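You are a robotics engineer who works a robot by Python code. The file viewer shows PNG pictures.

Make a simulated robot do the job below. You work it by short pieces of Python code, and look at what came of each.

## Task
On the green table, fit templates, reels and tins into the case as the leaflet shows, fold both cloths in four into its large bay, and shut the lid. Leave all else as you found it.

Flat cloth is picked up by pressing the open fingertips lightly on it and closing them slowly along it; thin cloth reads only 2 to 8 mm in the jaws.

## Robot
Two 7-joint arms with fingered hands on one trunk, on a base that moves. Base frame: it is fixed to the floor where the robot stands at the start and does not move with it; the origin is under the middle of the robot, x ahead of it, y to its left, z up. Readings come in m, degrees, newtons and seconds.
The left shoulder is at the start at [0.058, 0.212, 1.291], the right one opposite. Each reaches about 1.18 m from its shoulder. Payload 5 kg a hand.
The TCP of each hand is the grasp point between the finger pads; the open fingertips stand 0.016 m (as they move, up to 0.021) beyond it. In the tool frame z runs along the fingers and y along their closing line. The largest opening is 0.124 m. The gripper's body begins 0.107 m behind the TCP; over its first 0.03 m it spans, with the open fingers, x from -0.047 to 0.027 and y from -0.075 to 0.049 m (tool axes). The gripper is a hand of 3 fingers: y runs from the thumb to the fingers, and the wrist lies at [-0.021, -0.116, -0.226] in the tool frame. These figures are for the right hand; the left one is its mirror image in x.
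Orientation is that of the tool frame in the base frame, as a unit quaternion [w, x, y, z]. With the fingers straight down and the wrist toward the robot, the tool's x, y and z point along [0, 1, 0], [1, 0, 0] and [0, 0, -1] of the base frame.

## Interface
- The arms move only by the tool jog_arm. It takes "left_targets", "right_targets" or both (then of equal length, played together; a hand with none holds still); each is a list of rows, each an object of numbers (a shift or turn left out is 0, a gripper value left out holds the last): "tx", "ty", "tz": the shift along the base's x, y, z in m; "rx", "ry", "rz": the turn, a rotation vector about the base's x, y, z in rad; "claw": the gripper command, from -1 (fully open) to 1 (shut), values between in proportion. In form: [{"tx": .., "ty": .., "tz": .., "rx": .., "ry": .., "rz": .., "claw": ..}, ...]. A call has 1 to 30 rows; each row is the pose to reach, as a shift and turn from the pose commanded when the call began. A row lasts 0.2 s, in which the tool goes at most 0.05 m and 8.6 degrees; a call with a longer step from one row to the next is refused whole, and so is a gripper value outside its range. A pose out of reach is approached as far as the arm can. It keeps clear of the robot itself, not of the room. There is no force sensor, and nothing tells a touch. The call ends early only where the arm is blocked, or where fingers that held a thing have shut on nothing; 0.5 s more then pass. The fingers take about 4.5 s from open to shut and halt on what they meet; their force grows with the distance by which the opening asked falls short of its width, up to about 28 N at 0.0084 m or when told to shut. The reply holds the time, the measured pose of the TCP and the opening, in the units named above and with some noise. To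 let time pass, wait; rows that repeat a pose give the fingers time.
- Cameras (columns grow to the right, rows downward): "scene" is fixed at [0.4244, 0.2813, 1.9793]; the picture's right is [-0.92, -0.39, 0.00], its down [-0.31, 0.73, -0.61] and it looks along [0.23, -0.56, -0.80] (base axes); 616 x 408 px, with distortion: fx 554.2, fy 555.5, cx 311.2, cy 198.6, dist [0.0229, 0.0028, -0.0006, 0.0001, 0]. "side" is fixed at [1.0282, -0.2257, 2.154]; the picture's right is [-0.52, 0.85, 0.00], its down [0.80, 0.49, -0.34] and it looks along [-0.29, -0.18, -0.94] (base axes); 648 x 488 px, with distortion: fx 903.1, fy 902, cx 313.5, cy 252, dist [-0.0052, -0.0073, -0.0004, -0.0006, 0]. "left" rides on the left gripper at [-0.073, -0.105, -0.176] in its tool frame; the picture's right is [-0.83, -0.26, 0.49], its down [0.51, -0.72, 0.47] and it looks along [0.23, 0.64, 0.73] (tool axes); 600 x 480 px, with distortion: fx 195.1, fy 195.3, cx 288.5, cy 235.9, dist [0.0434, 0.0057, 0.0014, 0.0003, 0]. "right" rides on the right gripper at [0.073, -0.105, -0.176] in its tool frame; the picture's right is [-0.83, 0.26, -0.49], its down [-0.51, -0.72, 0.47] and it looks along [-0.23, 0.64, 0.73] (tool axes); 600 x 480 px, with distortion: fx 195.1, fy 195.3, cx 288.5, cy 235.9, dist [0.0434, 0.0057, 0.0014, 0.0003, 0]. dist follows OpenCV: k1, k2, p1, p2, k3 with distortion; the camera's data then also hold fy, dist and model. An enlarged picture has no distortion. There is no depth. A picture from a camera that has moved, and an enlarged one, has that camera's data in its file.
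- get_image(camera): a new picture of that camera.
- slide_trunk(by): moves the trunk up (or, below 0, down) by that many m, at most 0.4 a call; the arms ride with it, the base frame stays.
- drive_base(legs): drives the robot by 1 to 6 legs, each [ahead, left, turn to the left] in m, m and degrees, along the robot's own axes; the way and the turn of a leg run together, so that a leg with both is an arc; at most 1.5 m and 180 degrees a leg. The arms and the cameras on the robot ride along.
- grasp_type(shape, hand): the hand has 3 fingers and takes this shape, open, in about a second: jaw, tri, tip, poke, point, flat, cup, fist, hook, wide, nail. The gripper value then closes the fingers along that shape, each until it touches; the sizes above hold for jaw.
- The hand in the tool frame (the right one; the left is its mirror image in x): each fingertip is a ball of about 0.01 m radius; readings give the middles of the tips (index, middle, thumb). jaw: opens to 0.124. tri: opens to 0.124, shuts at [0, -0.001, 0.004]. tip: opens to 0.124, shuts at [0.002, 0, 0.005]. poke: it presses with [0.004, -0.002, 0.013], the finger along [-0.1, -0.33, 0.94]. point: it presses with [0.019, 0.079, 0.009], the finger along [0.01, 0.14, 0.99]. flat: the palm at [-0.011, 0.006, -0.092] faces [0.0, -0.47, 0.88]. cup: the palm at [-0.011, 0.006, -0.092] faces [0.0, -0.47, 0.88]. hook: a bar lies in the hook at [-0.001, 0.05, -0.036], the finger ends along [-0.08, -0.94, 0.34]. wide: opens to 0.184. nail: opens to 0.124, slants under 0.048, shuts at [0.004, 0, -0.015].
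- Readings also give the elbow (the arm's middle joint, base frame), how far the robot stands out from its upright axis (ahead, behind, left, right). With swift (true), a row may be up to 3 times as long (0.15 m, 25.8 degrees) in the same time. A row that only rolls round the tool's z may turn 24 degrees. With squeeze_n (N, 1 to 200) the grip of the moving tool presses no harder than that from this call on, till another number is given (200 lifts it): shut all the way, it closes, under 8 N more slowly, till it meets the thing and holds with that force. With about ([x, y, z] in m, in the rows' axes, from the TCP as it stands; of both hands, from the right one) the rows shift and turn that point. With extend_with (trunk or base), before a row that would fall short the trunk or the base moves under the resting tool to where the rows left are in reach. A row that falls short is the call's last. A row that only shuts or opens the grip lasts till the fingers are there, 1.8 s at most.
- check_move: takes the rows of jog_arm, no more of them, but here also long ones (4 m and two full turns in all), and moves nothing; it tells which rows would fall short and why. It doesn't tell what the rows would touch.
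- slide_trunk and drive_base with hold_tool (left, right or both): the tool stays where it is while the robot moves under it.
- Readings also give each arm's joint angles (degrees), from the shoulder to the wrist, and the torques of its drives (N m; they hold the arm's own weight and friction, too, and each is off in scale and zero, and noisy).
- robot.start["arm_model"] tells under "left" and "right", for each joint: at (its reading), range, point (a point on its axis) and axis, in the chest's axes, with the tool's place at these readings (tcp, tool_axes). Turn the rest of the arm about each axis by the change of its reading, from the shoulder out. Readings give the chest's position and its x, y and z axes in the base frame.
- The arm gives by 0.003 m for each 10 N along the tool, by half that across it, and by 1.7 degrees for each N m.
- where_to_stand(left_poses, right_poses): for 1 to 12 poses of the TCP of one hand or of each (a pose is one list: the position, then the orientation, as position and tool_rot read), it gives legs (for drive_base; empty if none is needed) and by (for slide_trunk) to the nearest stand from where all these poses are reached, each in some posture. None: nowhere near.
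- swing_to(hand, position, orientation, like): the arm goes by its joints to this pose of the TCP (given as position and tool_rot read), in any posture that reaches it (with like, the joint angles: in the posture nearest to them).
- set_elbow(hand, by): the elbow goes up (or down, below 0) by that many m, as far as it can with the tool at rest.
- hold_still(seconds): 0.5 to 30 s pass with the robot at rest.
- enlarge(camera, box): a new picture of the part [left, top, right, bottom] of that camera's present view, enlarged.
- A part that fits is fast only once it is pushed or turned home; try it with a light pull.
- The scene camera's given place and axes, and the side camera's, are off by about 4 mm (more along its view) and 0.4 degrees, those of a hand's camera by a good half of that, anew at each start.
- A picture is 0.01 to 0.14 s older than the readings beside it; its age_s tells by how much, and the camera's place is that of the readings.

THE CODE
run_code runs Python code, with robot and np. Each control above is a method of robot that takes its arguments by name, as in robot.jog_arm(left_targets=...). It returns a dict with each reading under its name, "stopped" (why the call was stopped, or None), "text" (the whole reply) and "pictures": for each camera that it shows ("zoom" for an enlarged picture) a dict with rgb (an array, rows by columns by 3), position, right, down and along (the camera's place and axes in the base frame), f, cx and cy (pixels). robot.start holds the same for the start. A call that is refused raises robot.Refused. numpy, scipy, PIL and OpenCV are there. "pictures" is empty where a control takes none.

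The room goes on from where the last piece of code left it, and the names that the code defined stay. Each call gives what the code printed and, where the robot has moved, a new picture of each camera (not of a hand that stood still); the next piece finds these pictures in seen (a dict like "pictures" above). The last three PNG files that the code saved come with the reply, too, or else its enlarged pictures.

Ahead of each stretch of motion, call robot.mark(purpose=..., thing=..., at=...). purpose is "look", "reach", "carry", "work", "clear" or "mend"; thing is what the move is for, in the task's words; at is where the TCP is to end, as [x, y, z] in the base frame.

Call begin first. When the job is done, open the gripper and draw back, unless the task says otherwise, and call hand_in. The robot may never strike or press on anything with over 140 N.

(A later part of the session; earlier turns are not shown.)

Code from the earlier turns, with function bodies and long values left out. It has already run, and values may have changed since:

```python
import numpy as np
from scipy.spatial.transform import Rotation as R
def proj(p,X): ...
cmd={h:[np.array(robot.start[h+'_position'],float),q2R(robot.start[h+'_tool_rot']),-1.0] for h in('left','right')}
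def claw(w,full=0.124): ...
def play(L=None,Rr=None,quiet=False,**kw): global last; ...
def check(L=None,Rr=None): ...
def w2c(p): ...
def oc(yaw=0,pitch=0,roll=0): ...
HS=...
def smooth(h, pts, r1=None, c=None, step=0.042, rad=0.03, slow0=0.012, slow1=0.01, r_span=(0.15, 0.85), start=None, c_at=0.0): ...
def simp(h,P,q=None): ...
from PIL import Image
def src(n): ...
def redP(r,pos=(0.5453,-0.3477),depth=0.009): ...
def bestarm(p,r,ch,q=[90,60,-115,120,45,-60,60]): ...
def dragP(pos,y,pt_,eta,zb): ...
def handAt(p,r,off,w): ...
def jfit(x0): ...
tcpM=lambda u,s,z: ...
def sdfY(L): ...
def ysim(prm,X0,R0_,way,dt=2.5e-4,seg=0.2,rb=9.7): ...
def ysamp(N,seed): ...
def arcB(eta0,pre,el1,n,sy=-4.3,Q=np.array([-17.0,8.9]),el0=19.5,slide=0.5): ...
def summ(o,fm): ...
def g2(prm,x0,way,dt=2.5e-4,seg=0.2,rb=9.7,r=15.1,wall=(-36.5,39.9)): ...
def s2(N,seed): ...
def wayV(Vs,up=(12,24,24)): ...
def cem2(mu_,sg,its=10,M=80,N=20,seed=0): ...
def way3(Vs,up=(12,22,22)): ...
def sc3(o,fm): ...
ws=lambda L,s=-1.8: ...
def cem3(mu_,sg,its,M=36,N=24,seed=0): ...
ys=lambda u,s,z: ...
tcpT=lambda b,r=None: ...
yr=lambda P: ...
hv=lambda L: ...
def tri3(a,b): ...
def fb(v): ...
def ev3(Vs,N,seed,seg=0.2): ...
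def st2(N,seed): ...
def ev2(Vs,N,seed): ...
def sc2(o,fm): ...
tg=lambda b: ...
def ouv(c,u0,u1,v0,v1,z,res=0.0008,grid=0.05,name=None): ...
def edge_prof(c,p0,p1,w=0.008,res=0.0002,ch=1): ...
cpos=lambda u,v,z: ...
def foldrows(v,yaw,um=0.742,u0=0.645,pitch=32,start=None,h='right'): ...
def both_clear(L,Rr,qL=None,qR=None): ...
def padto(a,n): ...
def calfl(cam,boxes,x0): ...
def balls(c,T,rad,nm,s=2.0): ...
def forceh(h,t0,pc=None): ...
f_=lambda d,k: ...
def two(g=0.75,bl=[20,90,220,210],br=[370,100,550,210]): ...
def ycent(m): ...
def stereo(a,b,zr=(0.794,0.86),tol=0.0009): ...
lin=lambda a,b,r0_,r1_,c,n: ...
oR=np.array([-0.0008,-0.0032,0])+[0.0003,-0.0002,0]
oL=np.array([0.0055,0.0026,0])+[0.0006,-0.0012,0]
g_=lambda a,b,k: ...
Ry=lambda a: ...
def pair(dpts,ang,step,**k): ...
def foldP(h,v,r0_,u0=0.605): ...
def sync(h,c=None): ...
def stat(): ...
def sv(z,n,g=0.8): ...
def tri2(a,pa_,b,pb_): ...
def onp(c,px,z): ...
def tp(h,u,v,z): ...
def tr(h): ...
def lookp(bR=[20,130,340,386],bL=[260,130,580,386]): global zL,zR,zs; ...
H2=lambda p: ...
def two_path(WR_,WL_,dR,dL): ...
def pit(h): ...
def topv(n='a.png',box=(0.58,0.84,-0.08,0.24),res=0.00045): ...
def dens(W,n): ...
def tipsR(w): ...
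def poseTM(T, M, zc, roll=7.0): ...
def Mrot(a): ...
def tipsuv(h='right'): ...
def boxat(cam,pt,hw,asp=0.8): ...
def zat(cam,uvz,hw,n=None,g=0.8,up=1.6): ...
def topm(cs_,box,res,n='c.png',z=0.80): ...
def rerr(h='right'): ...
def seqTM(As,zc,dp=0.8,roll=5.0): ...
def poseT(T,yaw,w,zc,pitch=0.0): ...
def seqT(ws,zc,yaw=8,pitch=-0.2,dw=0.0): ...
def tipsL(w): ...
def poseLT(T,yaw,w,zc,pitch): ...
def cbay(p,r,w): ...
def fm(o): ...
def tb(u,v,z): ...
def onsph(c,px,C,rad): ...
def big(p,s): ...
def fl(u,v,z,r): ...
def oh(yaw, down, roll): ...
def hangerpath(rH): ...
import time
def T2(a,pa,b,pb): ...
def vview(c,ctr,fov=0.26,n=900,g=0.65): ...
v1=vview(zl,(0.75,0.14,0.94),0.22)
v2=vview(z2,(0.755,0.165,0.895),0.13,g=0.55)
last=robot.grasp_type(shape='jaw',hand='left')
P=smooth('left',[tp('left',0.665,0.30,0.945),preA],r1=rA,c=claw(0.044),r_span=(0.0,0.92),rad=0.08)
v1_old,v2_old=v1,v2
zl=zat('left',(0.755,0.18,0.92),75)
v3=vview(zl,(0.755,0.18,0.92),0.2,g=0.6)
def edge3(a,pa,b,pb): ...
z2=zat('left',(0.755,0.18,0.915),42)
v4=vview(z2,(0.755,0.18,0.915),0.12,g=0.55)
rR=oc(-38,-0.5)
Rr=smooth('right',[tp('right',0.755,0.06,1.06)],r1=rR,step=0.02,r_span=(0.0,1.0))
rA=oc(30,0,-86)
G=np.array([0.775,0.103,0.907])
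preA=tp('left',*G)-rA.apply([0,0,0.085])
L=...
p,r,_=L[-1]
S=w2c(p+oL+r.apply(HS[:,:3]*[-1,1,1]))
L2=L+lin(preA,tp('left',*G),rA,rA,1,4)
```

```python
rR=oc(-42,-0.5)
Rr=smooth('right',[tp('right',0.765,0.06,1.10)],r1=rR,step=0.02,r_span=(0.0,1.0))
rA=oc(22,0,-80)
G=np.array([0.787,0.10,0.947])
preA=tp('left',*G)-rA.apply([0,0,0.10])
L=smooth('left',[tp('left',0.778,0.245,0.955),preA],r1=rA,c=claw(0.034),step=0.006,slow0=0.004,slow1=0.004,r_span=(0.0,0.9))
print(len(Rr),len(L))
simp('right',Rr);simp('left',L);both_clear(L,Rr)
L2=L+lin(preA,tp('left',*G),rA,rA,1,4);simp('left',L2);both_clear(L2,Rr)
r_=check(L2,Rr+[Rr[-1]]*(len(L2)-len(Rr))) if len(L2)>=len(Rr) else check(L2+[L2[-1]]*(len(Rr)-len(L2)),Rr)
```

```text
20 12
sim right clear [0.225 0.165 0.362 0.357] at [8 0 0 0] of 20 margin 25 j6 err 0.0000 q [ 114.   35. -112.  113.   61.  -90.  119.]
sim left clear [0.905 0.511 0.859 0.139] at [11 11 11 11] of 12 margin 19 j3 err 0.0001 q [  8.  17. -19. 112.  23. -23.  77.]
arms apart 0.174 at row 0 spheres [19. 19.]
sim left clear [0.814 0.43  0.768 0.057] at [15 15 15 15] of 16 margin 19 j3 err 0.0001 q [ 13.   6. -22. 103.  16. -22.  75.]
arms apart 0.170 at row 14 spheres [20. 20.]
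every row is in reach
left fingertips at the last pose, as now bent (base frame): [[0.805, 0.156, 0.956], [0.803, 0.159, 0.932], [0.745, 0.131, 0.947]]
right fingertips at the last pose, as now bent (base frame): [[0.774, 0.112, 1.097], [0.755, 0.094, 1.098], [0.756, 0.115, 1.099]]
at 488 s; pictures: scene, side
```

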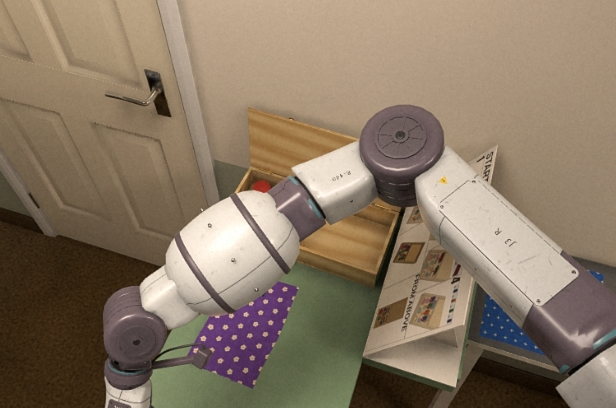

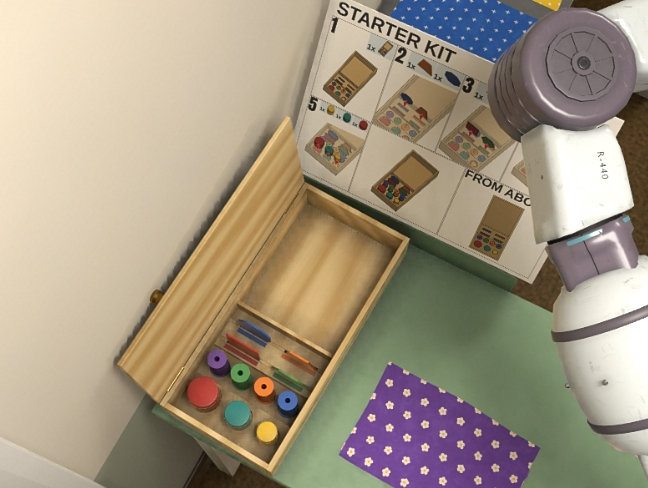

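```python
L=[[cmd['left'][0],cmd['left'][1],claw(0.034)]]*(len(Rr)-len(L))+L
robot.mark(purpose='mend',thing='pink cloth',at=[float(x) for x in preA])
play(L,Rr,squeeze_n=15)
time.sleep(1.2)
zl=zat('left',(0.775,0.09,0.97),75)
v3=vview(zl,(0.775,0.09,0.97),0.22,g=0.6);Image.fromarray(v3['rgb']).save('a.png')
zr=zat('right',(0.765,0.10,0.97),70,'b.png',g=0.7)
```

```text
left pos [0.7303 0.2363 0.9657] err [-0.0002 -0.0003  0.0013] rot err [-0.  -0.1 -0.3] open 0.0357 elbow [0.133, 0.5741, 0.9081] q [9.1, 18.5, -20.5, 112.6, 20.2, -22.1, 81.2]
right pos [0.7601 0.1102 1.1013] err [-0.0001 -0.0011  0.0013] rot err [ 0.2 -0.2 -0. ] open 0.0024 elbow [0.5121, -0.234, 1.4541] q [114.4, 34.7, -112.3, 113.0, 61.5, -89.6, 119.3]
t 493.6 stopped None
at 496 s; pictures: scene, right, left, side, a.png, b.png
```

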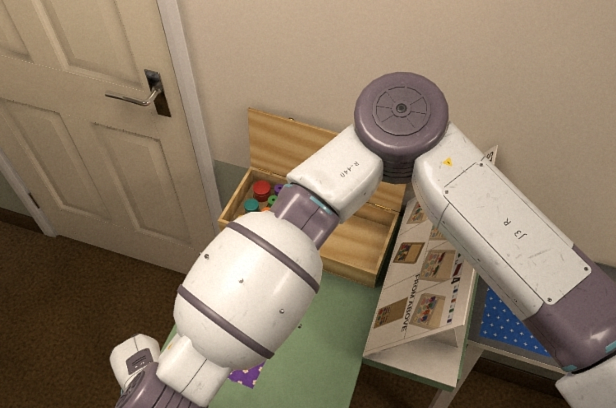

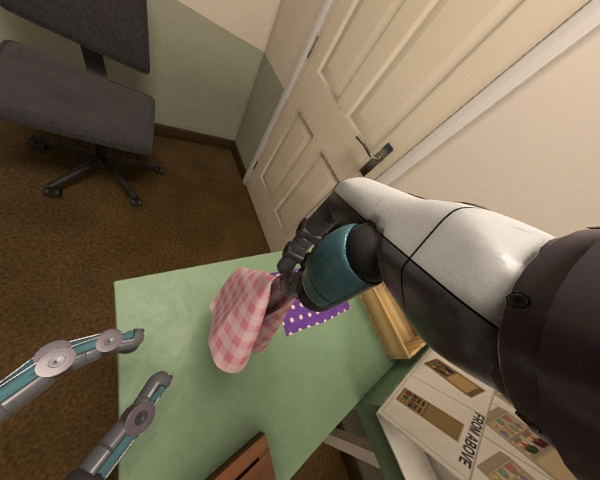

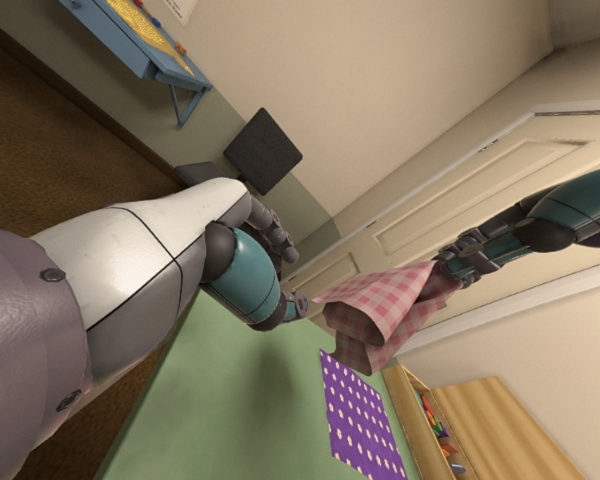

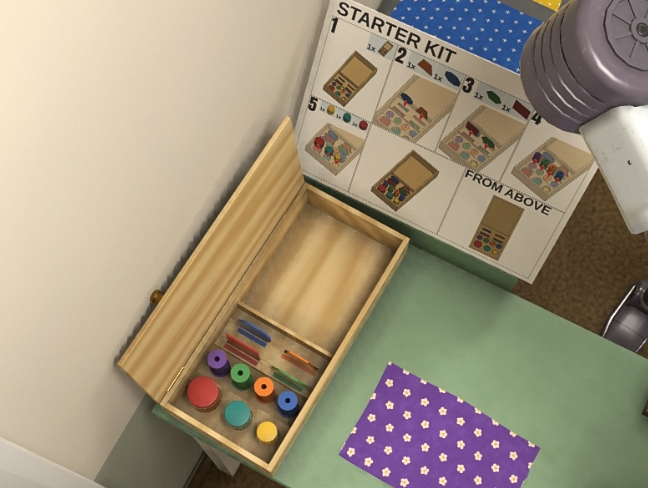

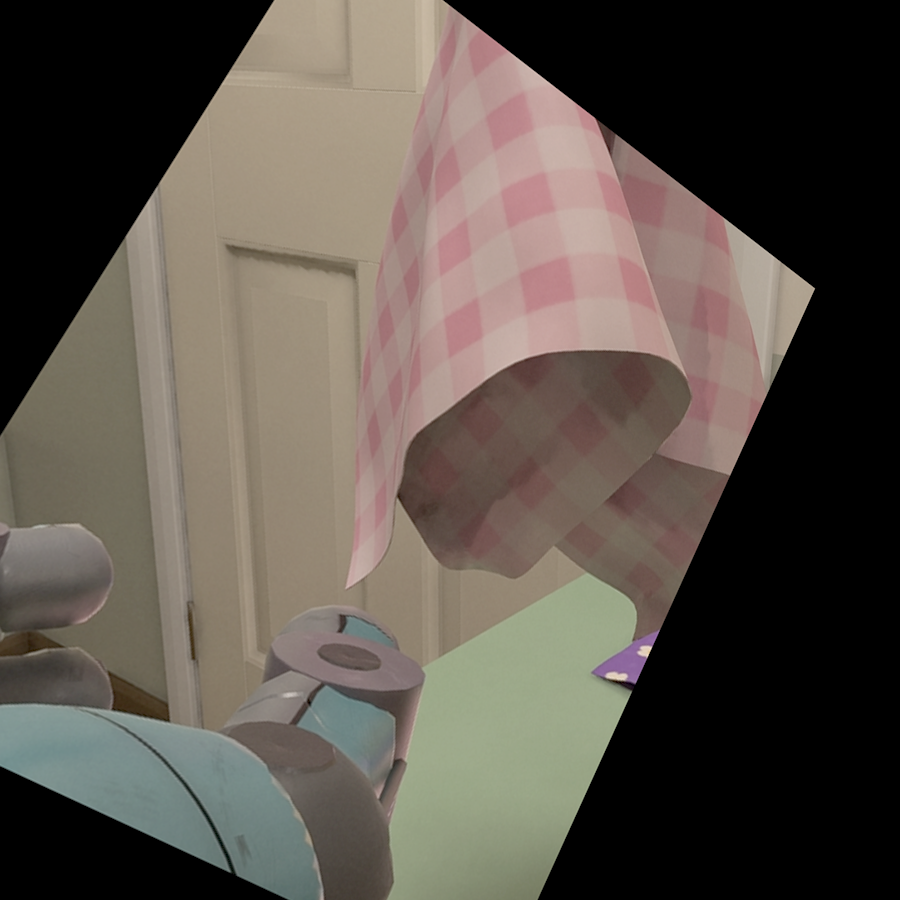

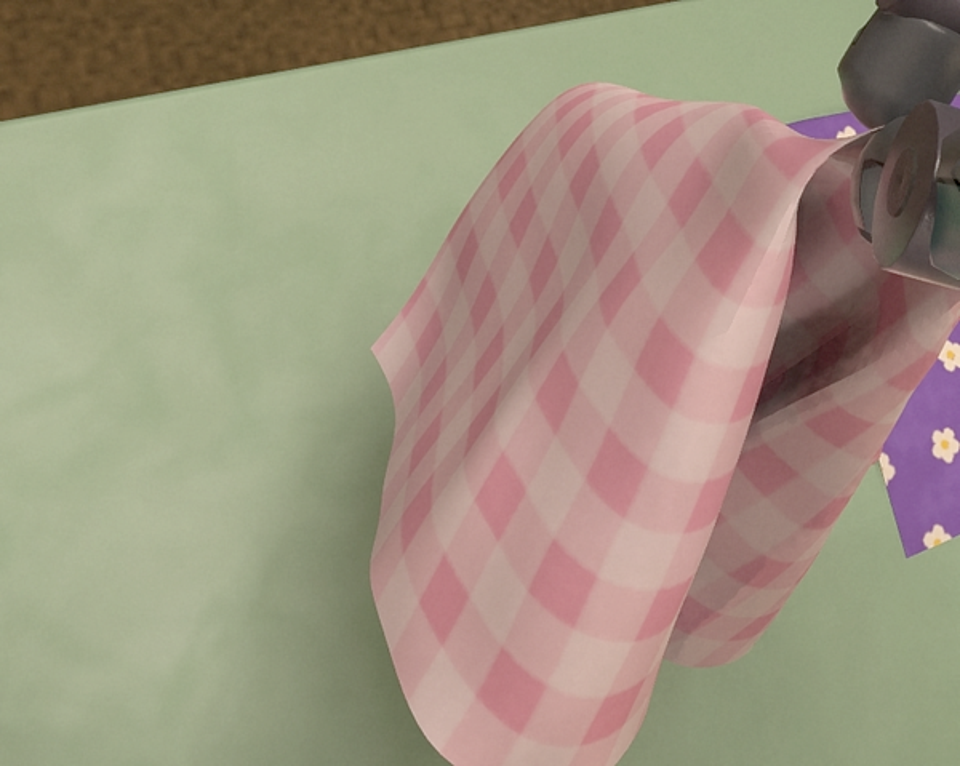

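```python
k=1/1.6
print('tip',tri2(v3,(346,589),zr,np.array((371,348))*k))
E1=edge3(v3,[(370,572),(388,552),(396,510),(402,462),(420,428),(470,388),(540,355),(620,351)],zr,np.array([(371,348),(385,372),(395,410),(387,470),(371,570),(380,630),(405,705),(440,755)])*k)
print('side');E2=edge3(v3,[(350,570),(355,530),(357,480)],zr,np.array([(371,348),(415,290),(465,208),(530,130),(580,85)])*k)
print(onsph(v3,(517,578),cpos(0.765,0.06,1.098),0.178))
```

```text
tip (array([0.7858, 0.1106, 0.9373]), np.float64(0.0082))
(370, 572) [232. 218.] (array([0.7831, 0.1092, 0.9418]), np.float64(0.0019))
(388, 552) [236. 225.] (array([0.7784, 0.1091, 0.9483]), np.float64(0.0001))
(396, 510) [241. 235.] (array([0.7733, 0.1115, 0.9612]), np.float64(0.0))
(402, 462) [244. 245.] (array([0.7683, 0.1147, 0.9751]), np.float64(0.0001))
(420, 428) [245. 274.] (array([0.7588, 0.119 , 0.9862]), np.float64(0.0))
(470, 388) [233. 366.] (array([0.7355, 0.1306, 1.002 ]), np.float64(0.0001))
(540, 355) [252. 436.] (array([0.718 , 0.1319, 1.0118]), np.float64(0.0001))
(620, 351) [275. 472.] (array([0.7065, 0.1274, 1.0132]), np.float64(0.0041))
side
(350, 570) [232. 218.] (array([0.7845, 0.1113, 0.9429]), np.float64(0.0067))
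(355, 530) [232. 218.] (array([0.7821, 0.1132, 0.9546]), np.float64(0.0045))
(357, 480) [232. 218.] (array([0.7795, 0.1159, 0.9686]), np.float64(0.0028))
([array([0.685 , 0.1815, 0.9954]), array([0.7811, 0.0536, 0.9208])], 0.00779)
at 496 s; pictures: none, as the robot has not moved
```

```python
zl=zat('left',(0.78,0.10,0.95),40)
v3=vview(zl,(0.78,0.10,0.955),0.12,g=0.6);Image.fromarray(v3['rgb']).save('a.png')
zr=zat('right',(0.765,0.14,0.96),70,None)
from PIL import ImageDraw
im=Image.fromarray(zr['rgb']).resize((960,768),Image.BICUBIC);d=ImageDraw.Draw(im)
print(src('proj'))
for t in tipsuv('left'):
    X=cpos(*t);p=np.array(proj(zr,X)).ravel()[:2]*1.6;rr=0.01*zr['f']*1.6/np.linalg.norm(X-np.array(zr['position']));d.ellipse([p[0]-rr,p[1]-rr,p[0]+rr,p[1]+rr],outline=(255,0,0))
im.save('b.png')
```

```text
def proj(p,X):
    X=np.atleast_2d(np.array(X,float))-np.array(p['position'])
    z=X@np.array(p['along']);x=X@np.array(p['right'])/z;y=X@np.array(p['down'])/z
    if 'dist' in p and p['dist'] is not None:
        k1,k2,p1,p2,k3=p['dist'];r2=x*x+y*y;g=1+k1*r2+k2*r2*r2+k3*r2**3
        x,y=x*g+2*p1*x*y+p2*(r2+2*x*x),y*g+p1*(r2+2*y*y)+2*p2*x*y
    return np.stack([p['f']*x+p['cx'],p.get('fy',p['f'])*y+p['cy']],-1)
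at 496 s; pictures: a.png, b.png
```

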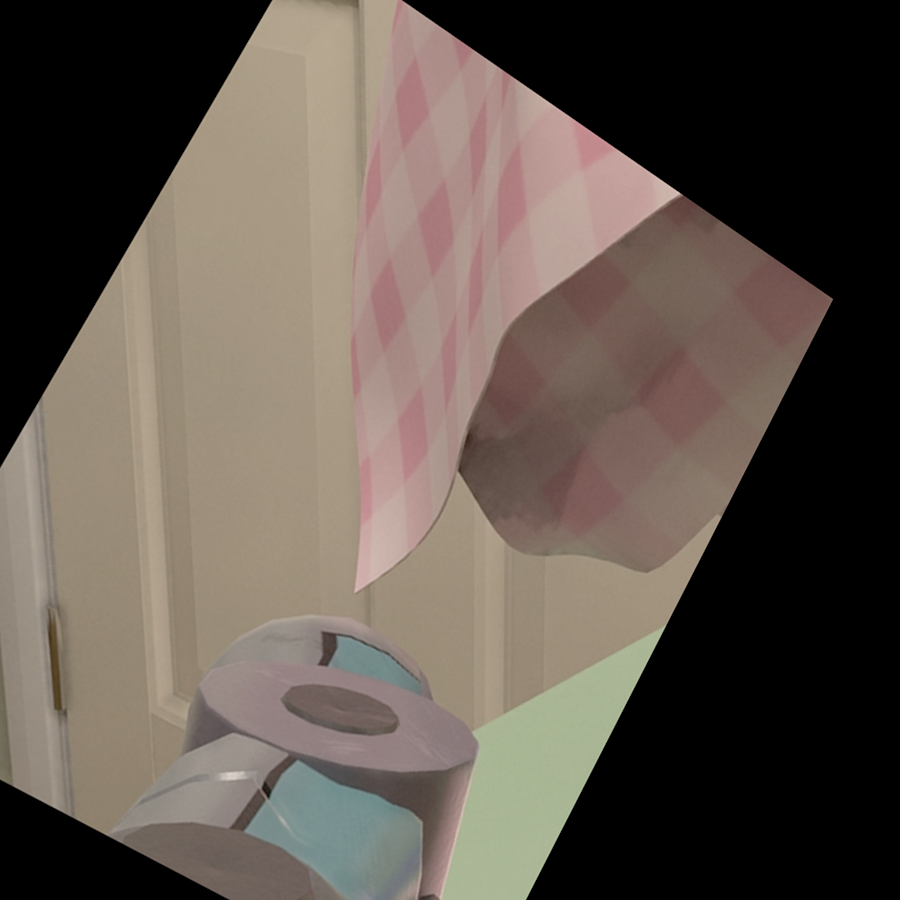

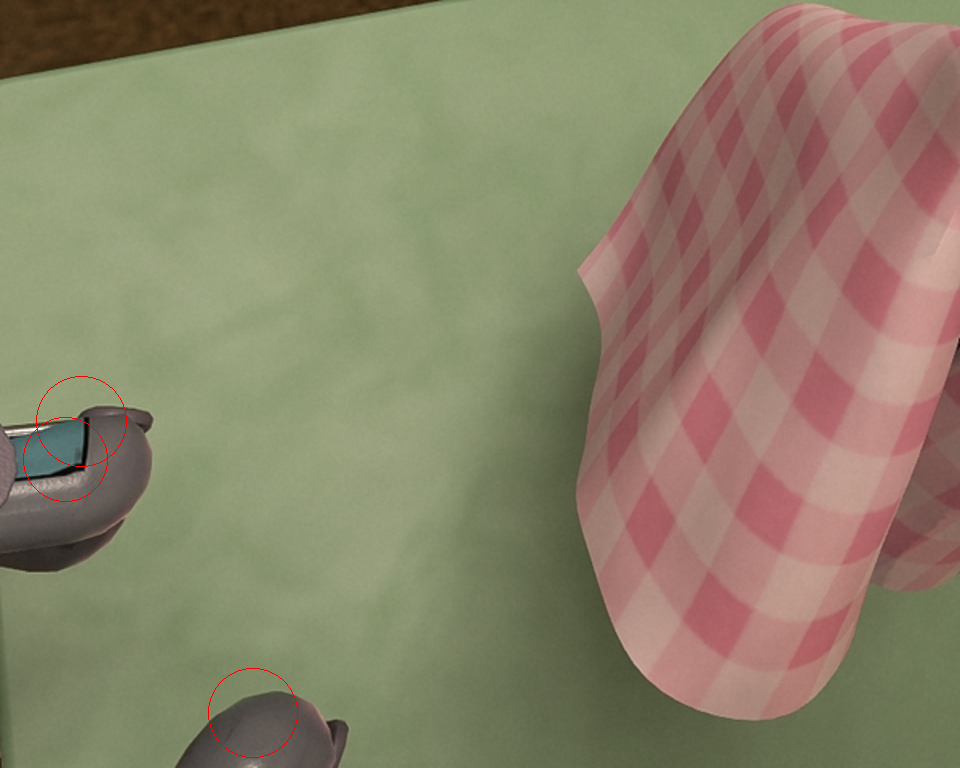

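```python
sh_=np.array([-18,-32])
tip,e=tri2(v3,(355,593),zr,(np.array((577,271))+sh_)*k);print('tip',tip,e)
E1=edge3(v3,[(400,562),(440,515),(458,460),(485,385),(505,330),(560,280)],zr,(np.array([(577,271),(595,300),(601,340),(590,410),(576,495),(590,560),(615,630),(650,685)])+sh_)*k)
print('side');E2=edge3(v3,[(360,540),(361,480),(355,410),(351,350)],zr,(np.array([(577,271),(610,235),(640,180),(690,100),(750,30)])+sh_)*k)
print(tipsuv('left'))
```

```text
tip [0.791  0.1083 0.9332] 0.0014
(400, 562) [361. 172.] (array([0.7815, 0.1084, 0.9409]), np.float64(0.0001))
(440, 515) [363. 202.] (array([0.77  , 0.1128, 0.9526]), np.float64(0.0))
(458, 460) [360. 223.] (array([0.7626, 0.1176, 0.9637]), np.float64(0.0001))
(485, 385) [354. 258.] (array([0.7522, 0.1244, 0.9779]), np.float64(0.0001))
(505, 330) [350. 284.] (array([0.7453, 0.129 , 0.9873]), np.float64(0.0))
(560, 280) [355. 318.] (array([0.736 , 0.131 , 0.9954]), np.float64(0.0001))
side
(360, 540) [426.  36.] (array([0.8322, 0.0651, 0.9143]), np.float64(0.0))
(361, 480) [435.  25.] (array([0.8331, 0.0638, 0.9244]), np.float64(0.0))
(355, 410) [434.  26.] (array([0.8285, 0.0695, 0.9395]), np.float64(0.0))
(351, 350) [435.  25.] (array([0.8254, 0.0732, 0.9513]), np.float64(0.0))
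[[0.7774 0.1952 0.9738]
 [0.7754 0.1987 0.9498]
 [0.7252 0.1775 0.9658]]
at 496 s; pictures: none, as the robot has not moved
```

```python
rA=oc(42,0,-82)
G=np.array([0.787,0.105,0.955])
pG=tp('left',*G)-rA.apply([0,0,0.003])
L=smooth('left',[pG-rA.apply([0,0,0.06]),pG],r1=rA,c=claw(0.03),step=0.02,slow0=0.008,slow1=0.006,r_span=(0.0,0.55))
simp('left',L);both_clear(L,[cmd['right']])
robot.mark(purpose='mend',thing='pink cloth',at=[float(x) for x in pG])
play(L,None)
time.sleep(0.6)
print(tipsuv('left'))
zl=zat('left',(0.787,0.105,0.955),40)
v3=vview(zl,(0.787,0.105,0.955),0.12,g=0.6);Image.fromarray(v3['rgb']).save('a.png')
zr=zat('right',(0.775,0.11,0.96),50,'b.png')
```

```text
sim left clear [0.776 0.348 0.728 0.026] at [7 7 7 7] of 8 margin 5 j2 err 0.0000 q [  4. -18. -10. 105. -11. -18.  77.]
arms apart 0.191 at row 7 spheres [20. 17.]
left pos [0.7706 0.1549 0.9564] err [-0.     0.     0.001] rot err [ 0.  -0.1  0.1] open 0.0315 elbow [0.1963, 0.516, 0.9031] q [17.4, 12.6, -39.2, 105.3, -48.5, -39.5, 146.4]
t 499.2 stopped None
[[0.8077 0.1197 0.9643]
 [0.8051 0.1214 0.9403]
 [0.7682 0.087  0.9556]]
at 500 s; pictures: scene, left, side, a.png, b.png
```

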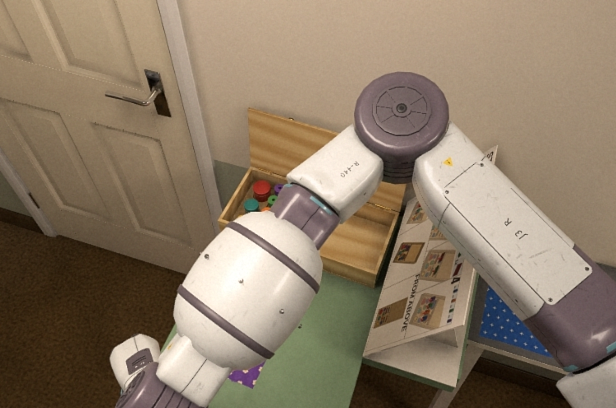

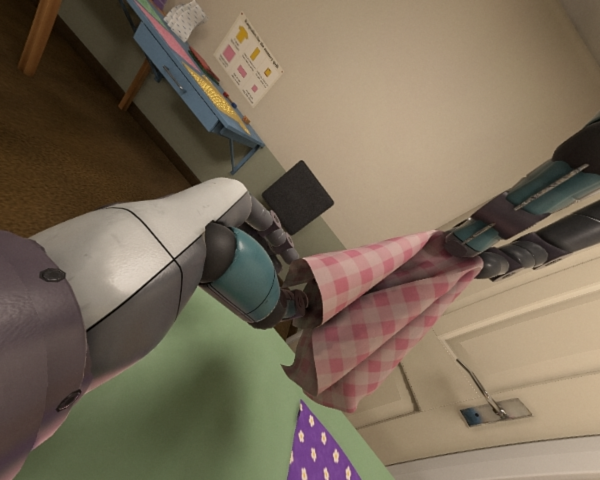

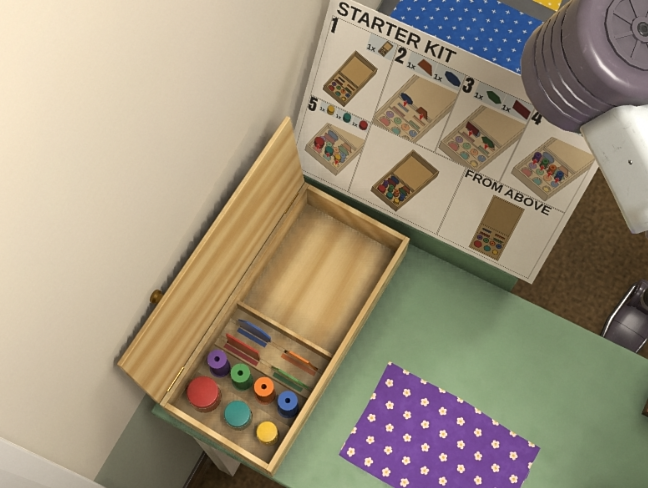

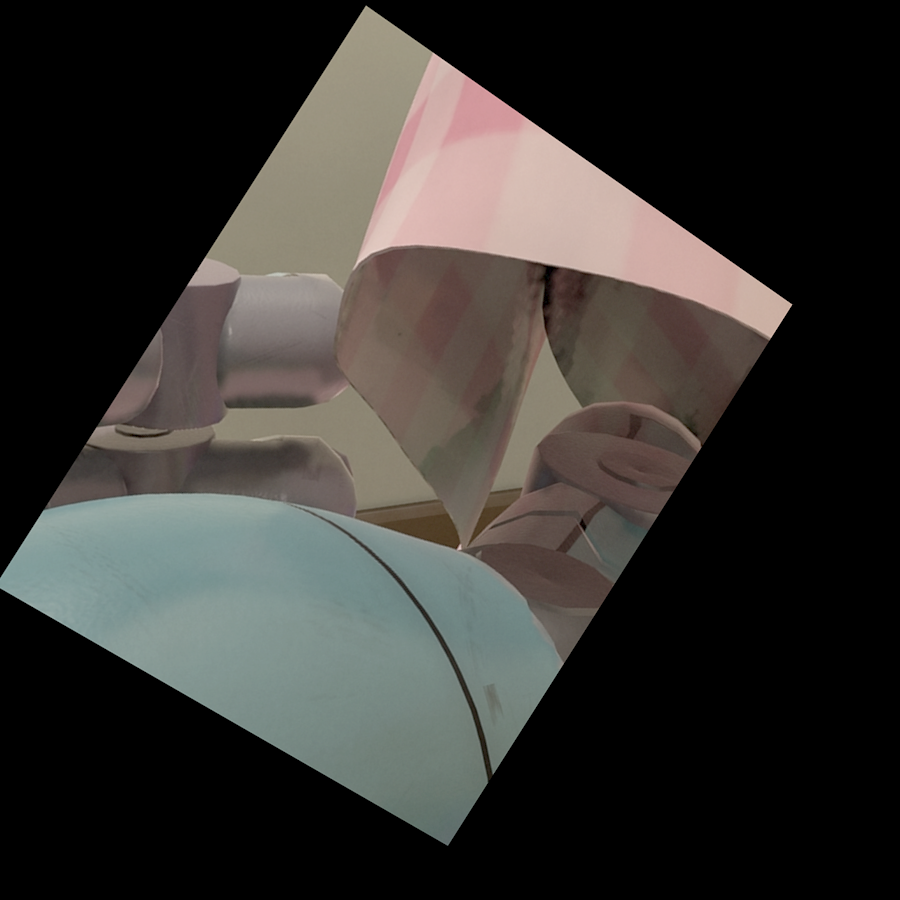

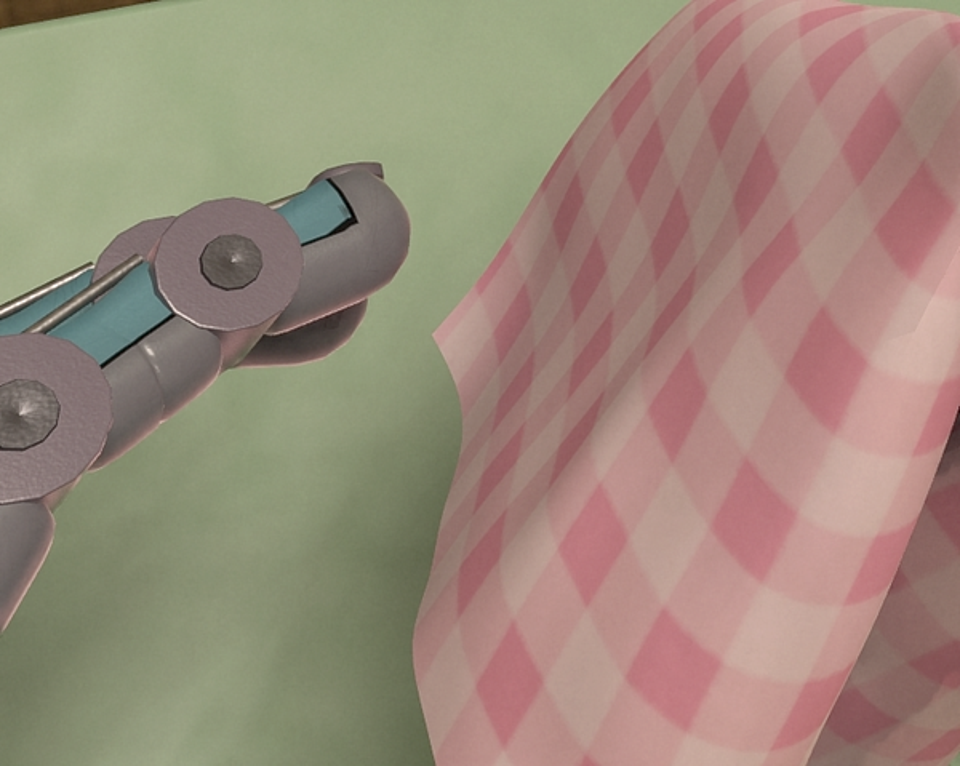

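```python
robot.mark(purpose='mend',thing='pink cloth',at=[float(x) for x in pG])
play([[cmd['left'][0],cmd['left'][1],1]],None,squeeze_n=15)
print(last['left_fingertips'],last['left_opening'])
time.sleep(0.4)
zl=zat('left',(0.787,0.105,0.955),40)
v3=vview(zl,(0.787,0.105,0.955),0.12,g=0.6);Image.fromarray(v3['rgb']).save('a.png')
zr=zat('right',(0.775,0.11,0.96),50,'b.png')
```

```text
left pos [0.7705 0.1548 0.9564] err [-0.0001 -0.0001  0.001 ] rot err [ 0.  -0.1  0.1] open 0.0 elbow [0.1963, 0.516, 0.9031] q [17.4, 12.6, -39.2, 105.3, -48.5, -39.5, 146.3]
t 502.6 stopped None
[[-0.0104, 0.0022, 0.0041], [0.0147, 0.0008, 0.0044], [0.0013, -0.0134, 0.0036]] 0.0
at 503 s; pictures: scene, left, side, a.png, b.png
```

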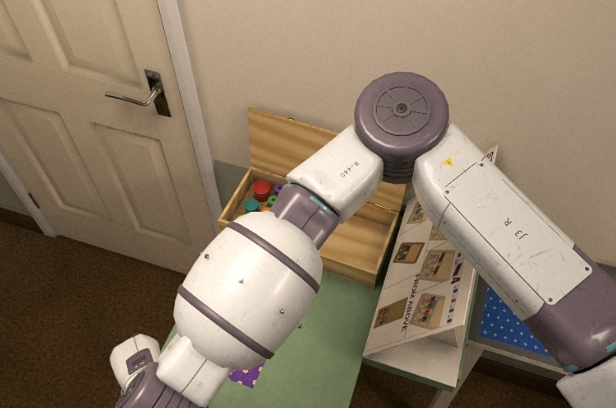

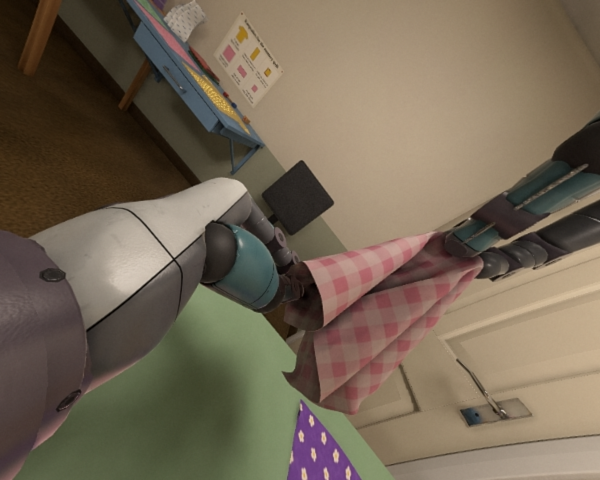

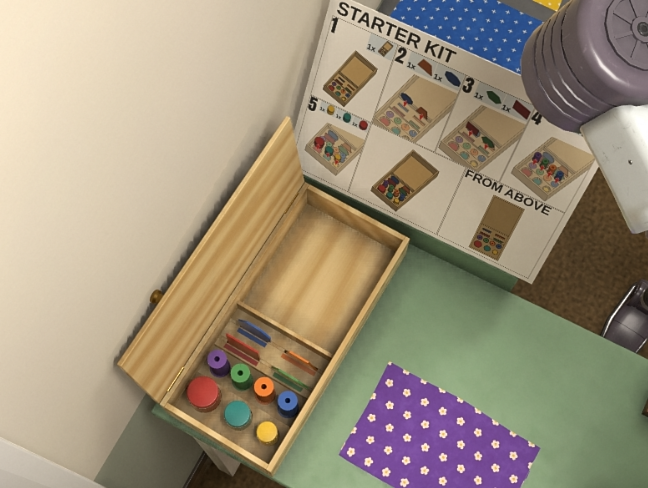

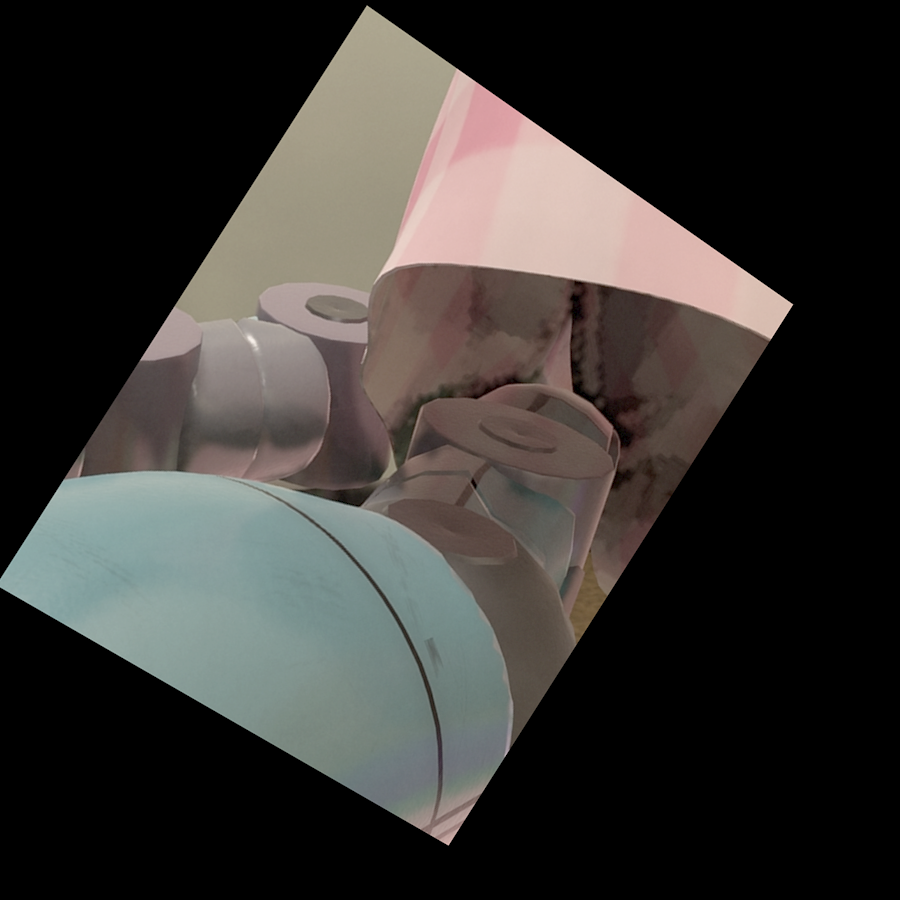

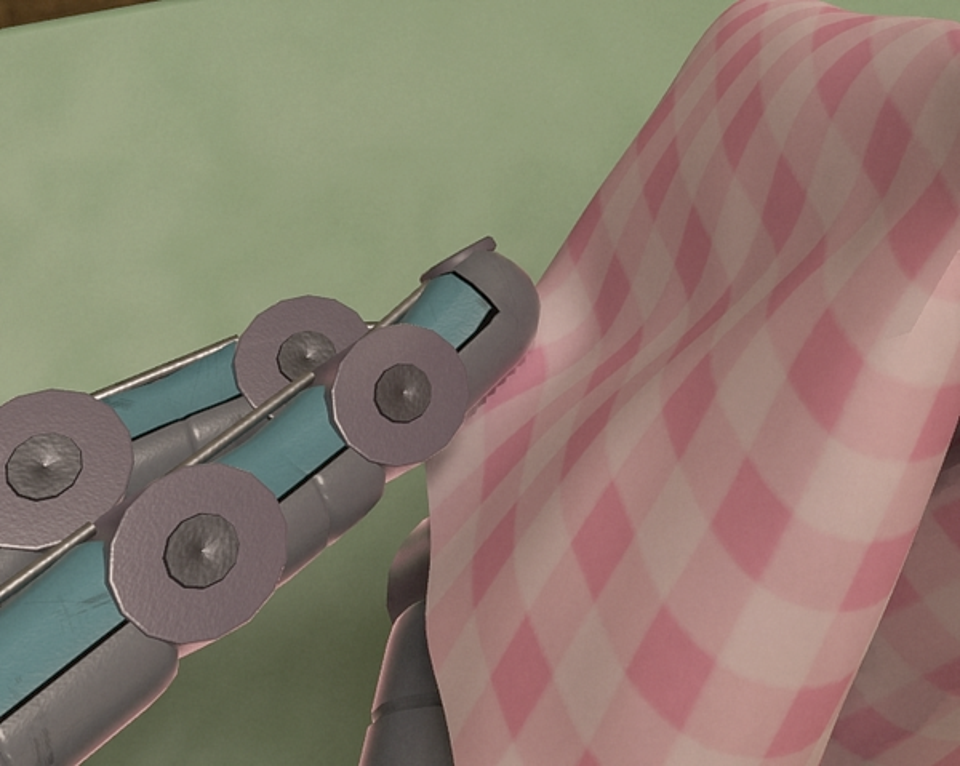

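```python
n=10
def ease(a,b,r0,r1,c,n):
    t=np.arange(1,n+1)/n;t=0.5*t+0.5*t*t*(3-2*t);rv=(r1*r0.inv()).as_rotvec()
    return [[a+(b-a)*x,R.from_rotvec(rv*x)*r0,c] for x in t]
L1=ease(cmd['left'][0],tp('left',0.765,0.16,1.06),cmd['left'][1],oc(18,0,-52),1,n)
R1=ease(cmd['right'][0],tp('right',0.80,0.03,1.09),cmd['right'][1],oc(-15,0,10),1,n)
print([round(float(np.linalg.norm(a[0]+oL-b[0]-oR)),3) for a,b in zip(L1,R1)])
L2=ease(L1[-1][0],tp('left',0.79,0.22,1.19),L1[-1][1],oc(0,0,-10),1,n)
R2=ease(R1[-1][0],tp('right',0.78,0.03,1.0),R1[-1][1],oc(0,0,55),claw(0.034),n)
simp('left',L1+L2);simp('right',R1+R2);both_clear(L1+L2,R1+R2)
r_=check(L1+L2,R1+R2)
```

```text
[0.148, 0.141, 0.134, 0.128, 0.125, 0.124, 0.126, 0.129, 0.134, 0.138]
sim left clear [0.781 0.364 0.739 0.047] at [0 0 0 0] of 20 margin 21 j4 err 0.0001 q [ 79.  37. -59. 115.  48. -92.  71.]
sim right clear [0.141 0.052 0.24  0.21 ] at [19 19 19 19] of 20 margin 27 j6 err 0.0000 q [ 80.  60. -95. 102. 111.  -9.  28.]
arms apart 0.104 at row 10 spheres [20. 20.]
every row is in reach
left fingertips at the last pose, as now bent (base frame): [[0.771, 0.257, 1.188], [0.769, 0.282, 1.183], [0.756, 0.267, 1.187]]
right fingertips at the last pose, as now bent (base frame): [[0.786, 0.091, 1.006], [0.783, 0.075, 0.986], [0.771, 0.084, 1.001]]
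at 503 s; pictures: scene, side
```

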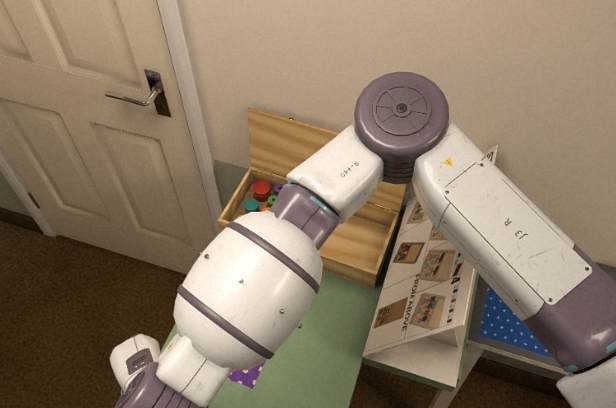

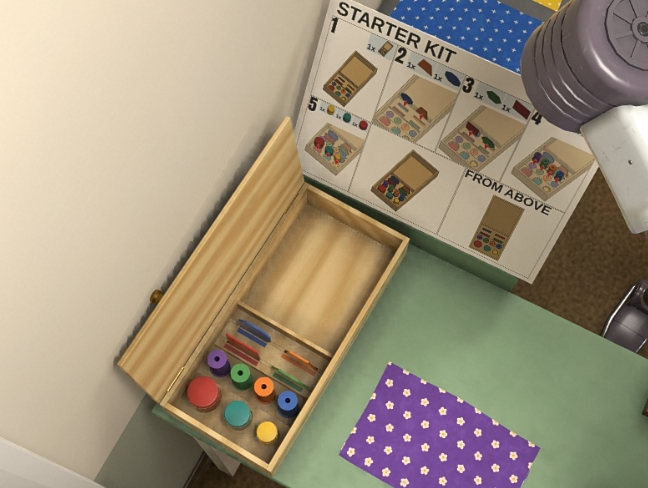

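```python
robot.mark(purpose='mend',thing='pink cloth',at=[float(x) for x in L1[-1][0]])
play(L1,R1,squeeze_n=15)
time.sleep(0.5)
zl=zat('left',(0.77,0.11,1.03),80)
v3=vview(zl,(0.77,0.11,1.02),0.24,g=0.6);Image.fromarray(v3['rgb']).save('a.png')
zr=zat('right',(0.77,0.11,1.03),80,'b.png')
```

```text
left pos [0.7469 0.2062 1.061 ] err [-0.0004 -0.0001  0.001 ] rot err [-0.1 -0.1 -0.2] open 0.0 elbow [0.354, 0.71, 1.0609] q [45.6, 38.4, -51.1, 122.6, 15.8, -60.8, 107.5]
right pos [0.7971 0.0833 1.0911] err [ 0.0001 -0.0003  0.0011] rot err [ 0.1 -0.2  0.1] open 0.0024 elbow [0.451, -0.32, 1.425] q [111.8, 47.6, -112.2, 113.2, 53.3, -60.8, 93.8]
t 505.6 stopped None
at 506 s; pictures: scene, right, left, side, a.png, b.png
```

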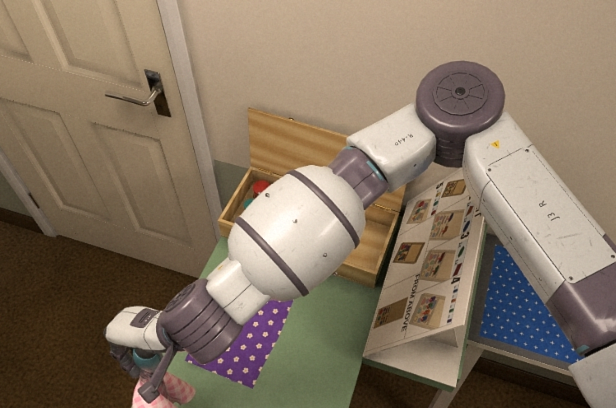

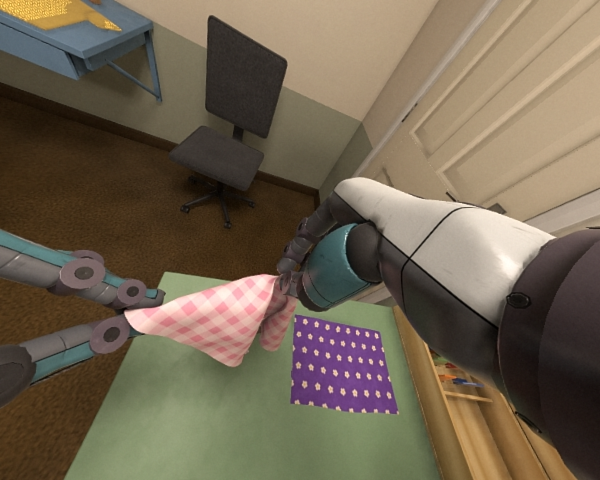

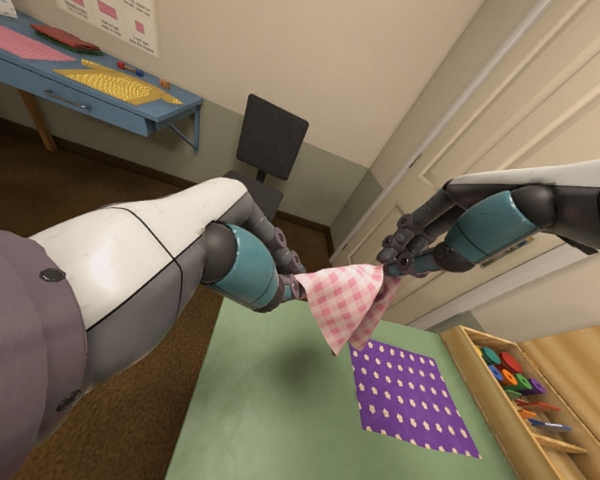

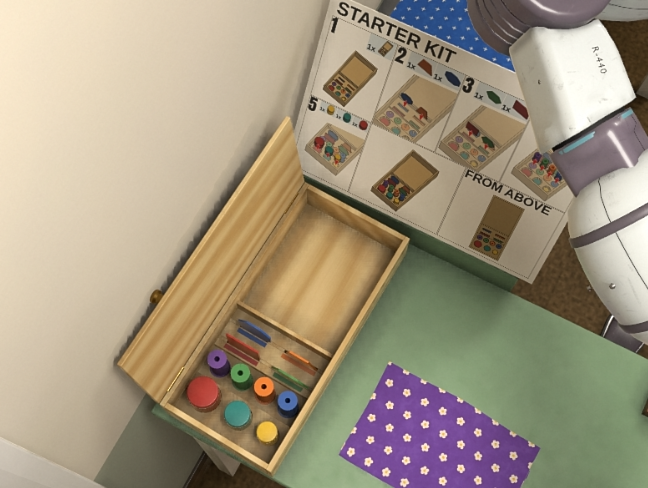

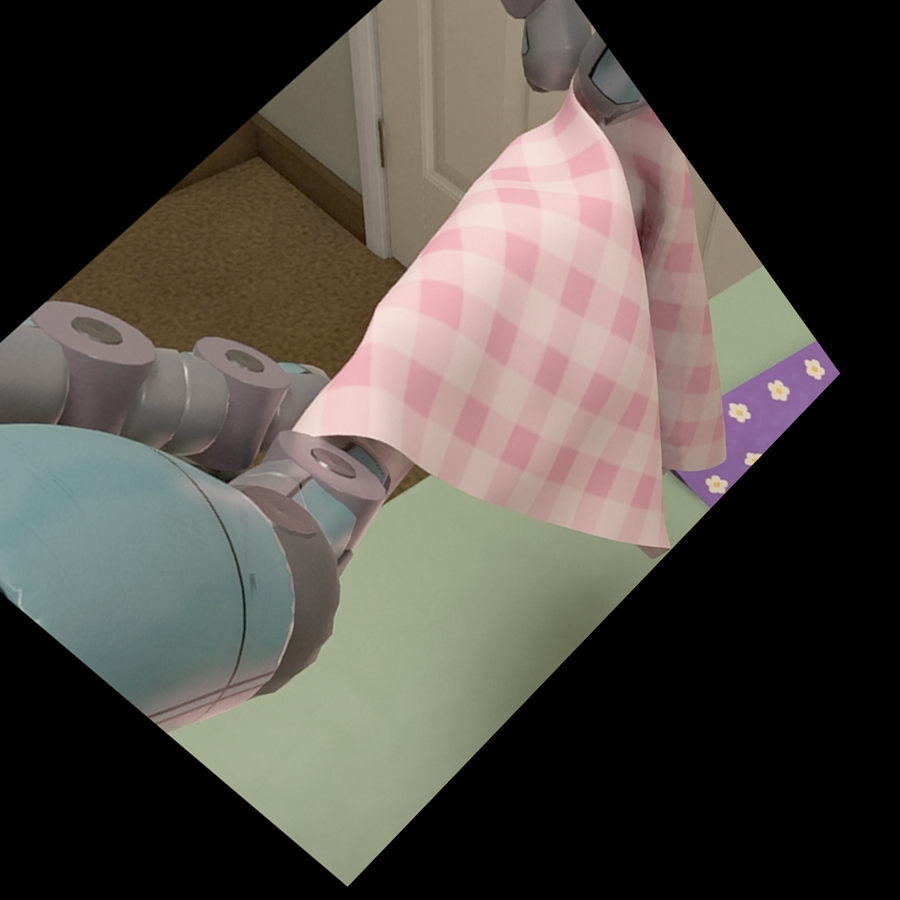

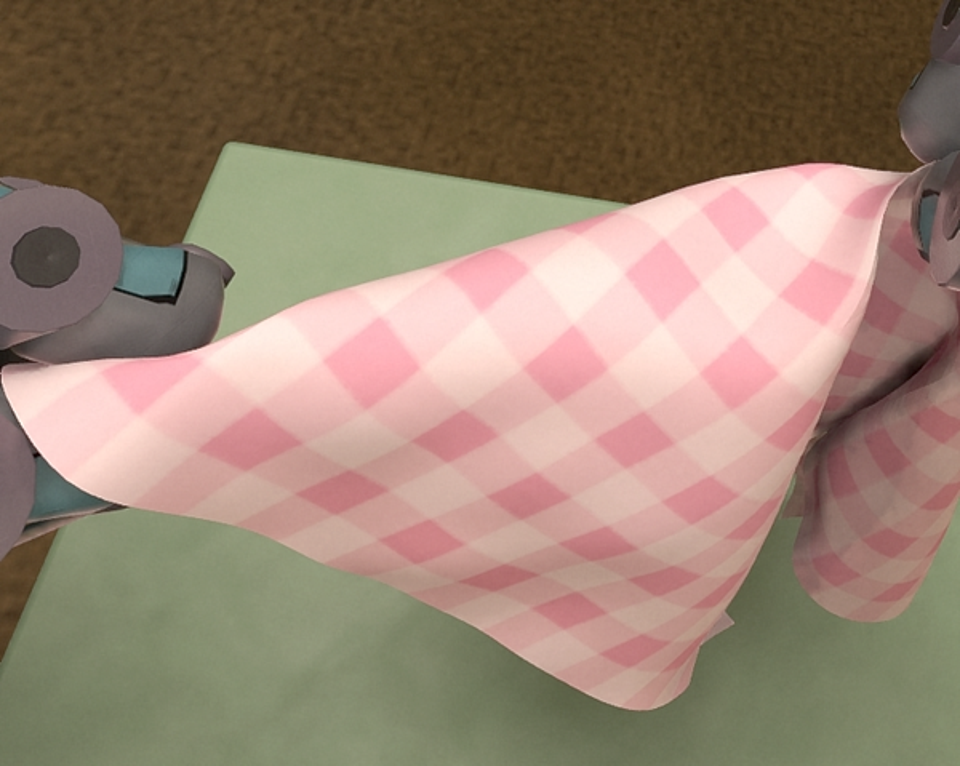

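```python
Lh=[list(cmd['left'])]*3;Rh=[[cmd['right'][0],cmd['right'][1],claw(0.034)]]*3
L2=ease(cmd['left'][0],tp('left',0.80,0.21,1.20),cmd['left'][1],oc(0,0,-10),1,11)
R2=ease(cmd['right'][0],tp('right',0.79,0.03,1.01),cmd['right'][1],oc(0,0,45),claw(0.034),11)
simp('left',L2);simp('right',R2);both_clear(L2,R2)
robot.mark(purpose='mend',thing='pink cloth',at=[float(x) for x in L2[-1][0]])
play(Lh+L2,Rh+R2,squeeze_n=15)
time.sleep(1.5)
zr=zat('right',(0.79,0.20,1.0),150)
v5=vview(zr,(0.79,0.20,1.0),0.45,g=0.7);Image.fromarray(v5['rgb']).save('a.png')
zl=zat('left',(0.79,0.19,1.0),70,'b.png')
```

```text
sim left clear [0.786 0.498 0.82  0.282] at [10  0  0  0] of 11 margin 21 j4 err 0.0000 q [ 80.  35. -59. 113.  49. -93.  71.]
sim right clear [0.152 0.136 0.294 0.257] at [ 8  9  8 10] of 11 margin 27 j3 err 0.0000 q [ 102.   56. -120.  104.   69.   -7.   75.]
arms apart 0.102 at row 1 spheres [20. 20.]
left pos [0.779  0.2579 1.2015] err [-0.0001 -0.0005  0.0015] rot err [ 0.   0.1 -0.2] open 0.0 elbow [0.4979, 0.685, 1.246] q [80.1, 35.2, -58.6, 113.0, 48.8, -93.1, 70.3]
right pos [0.7867 0.0818 1.0106] err [-0.0004 -0.0011  0.0006] rot err [-0.   0.2 -0.2] open 0.0336 elbow [0.399, -0.37, 1.3618] q [102.7, 56.4, -120.2, 104.3, 69.4, -7.3, 75.0]
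t 510.2 stopped None
at 511 s; pictures: scene, right, left, side, a.png, b.png
```

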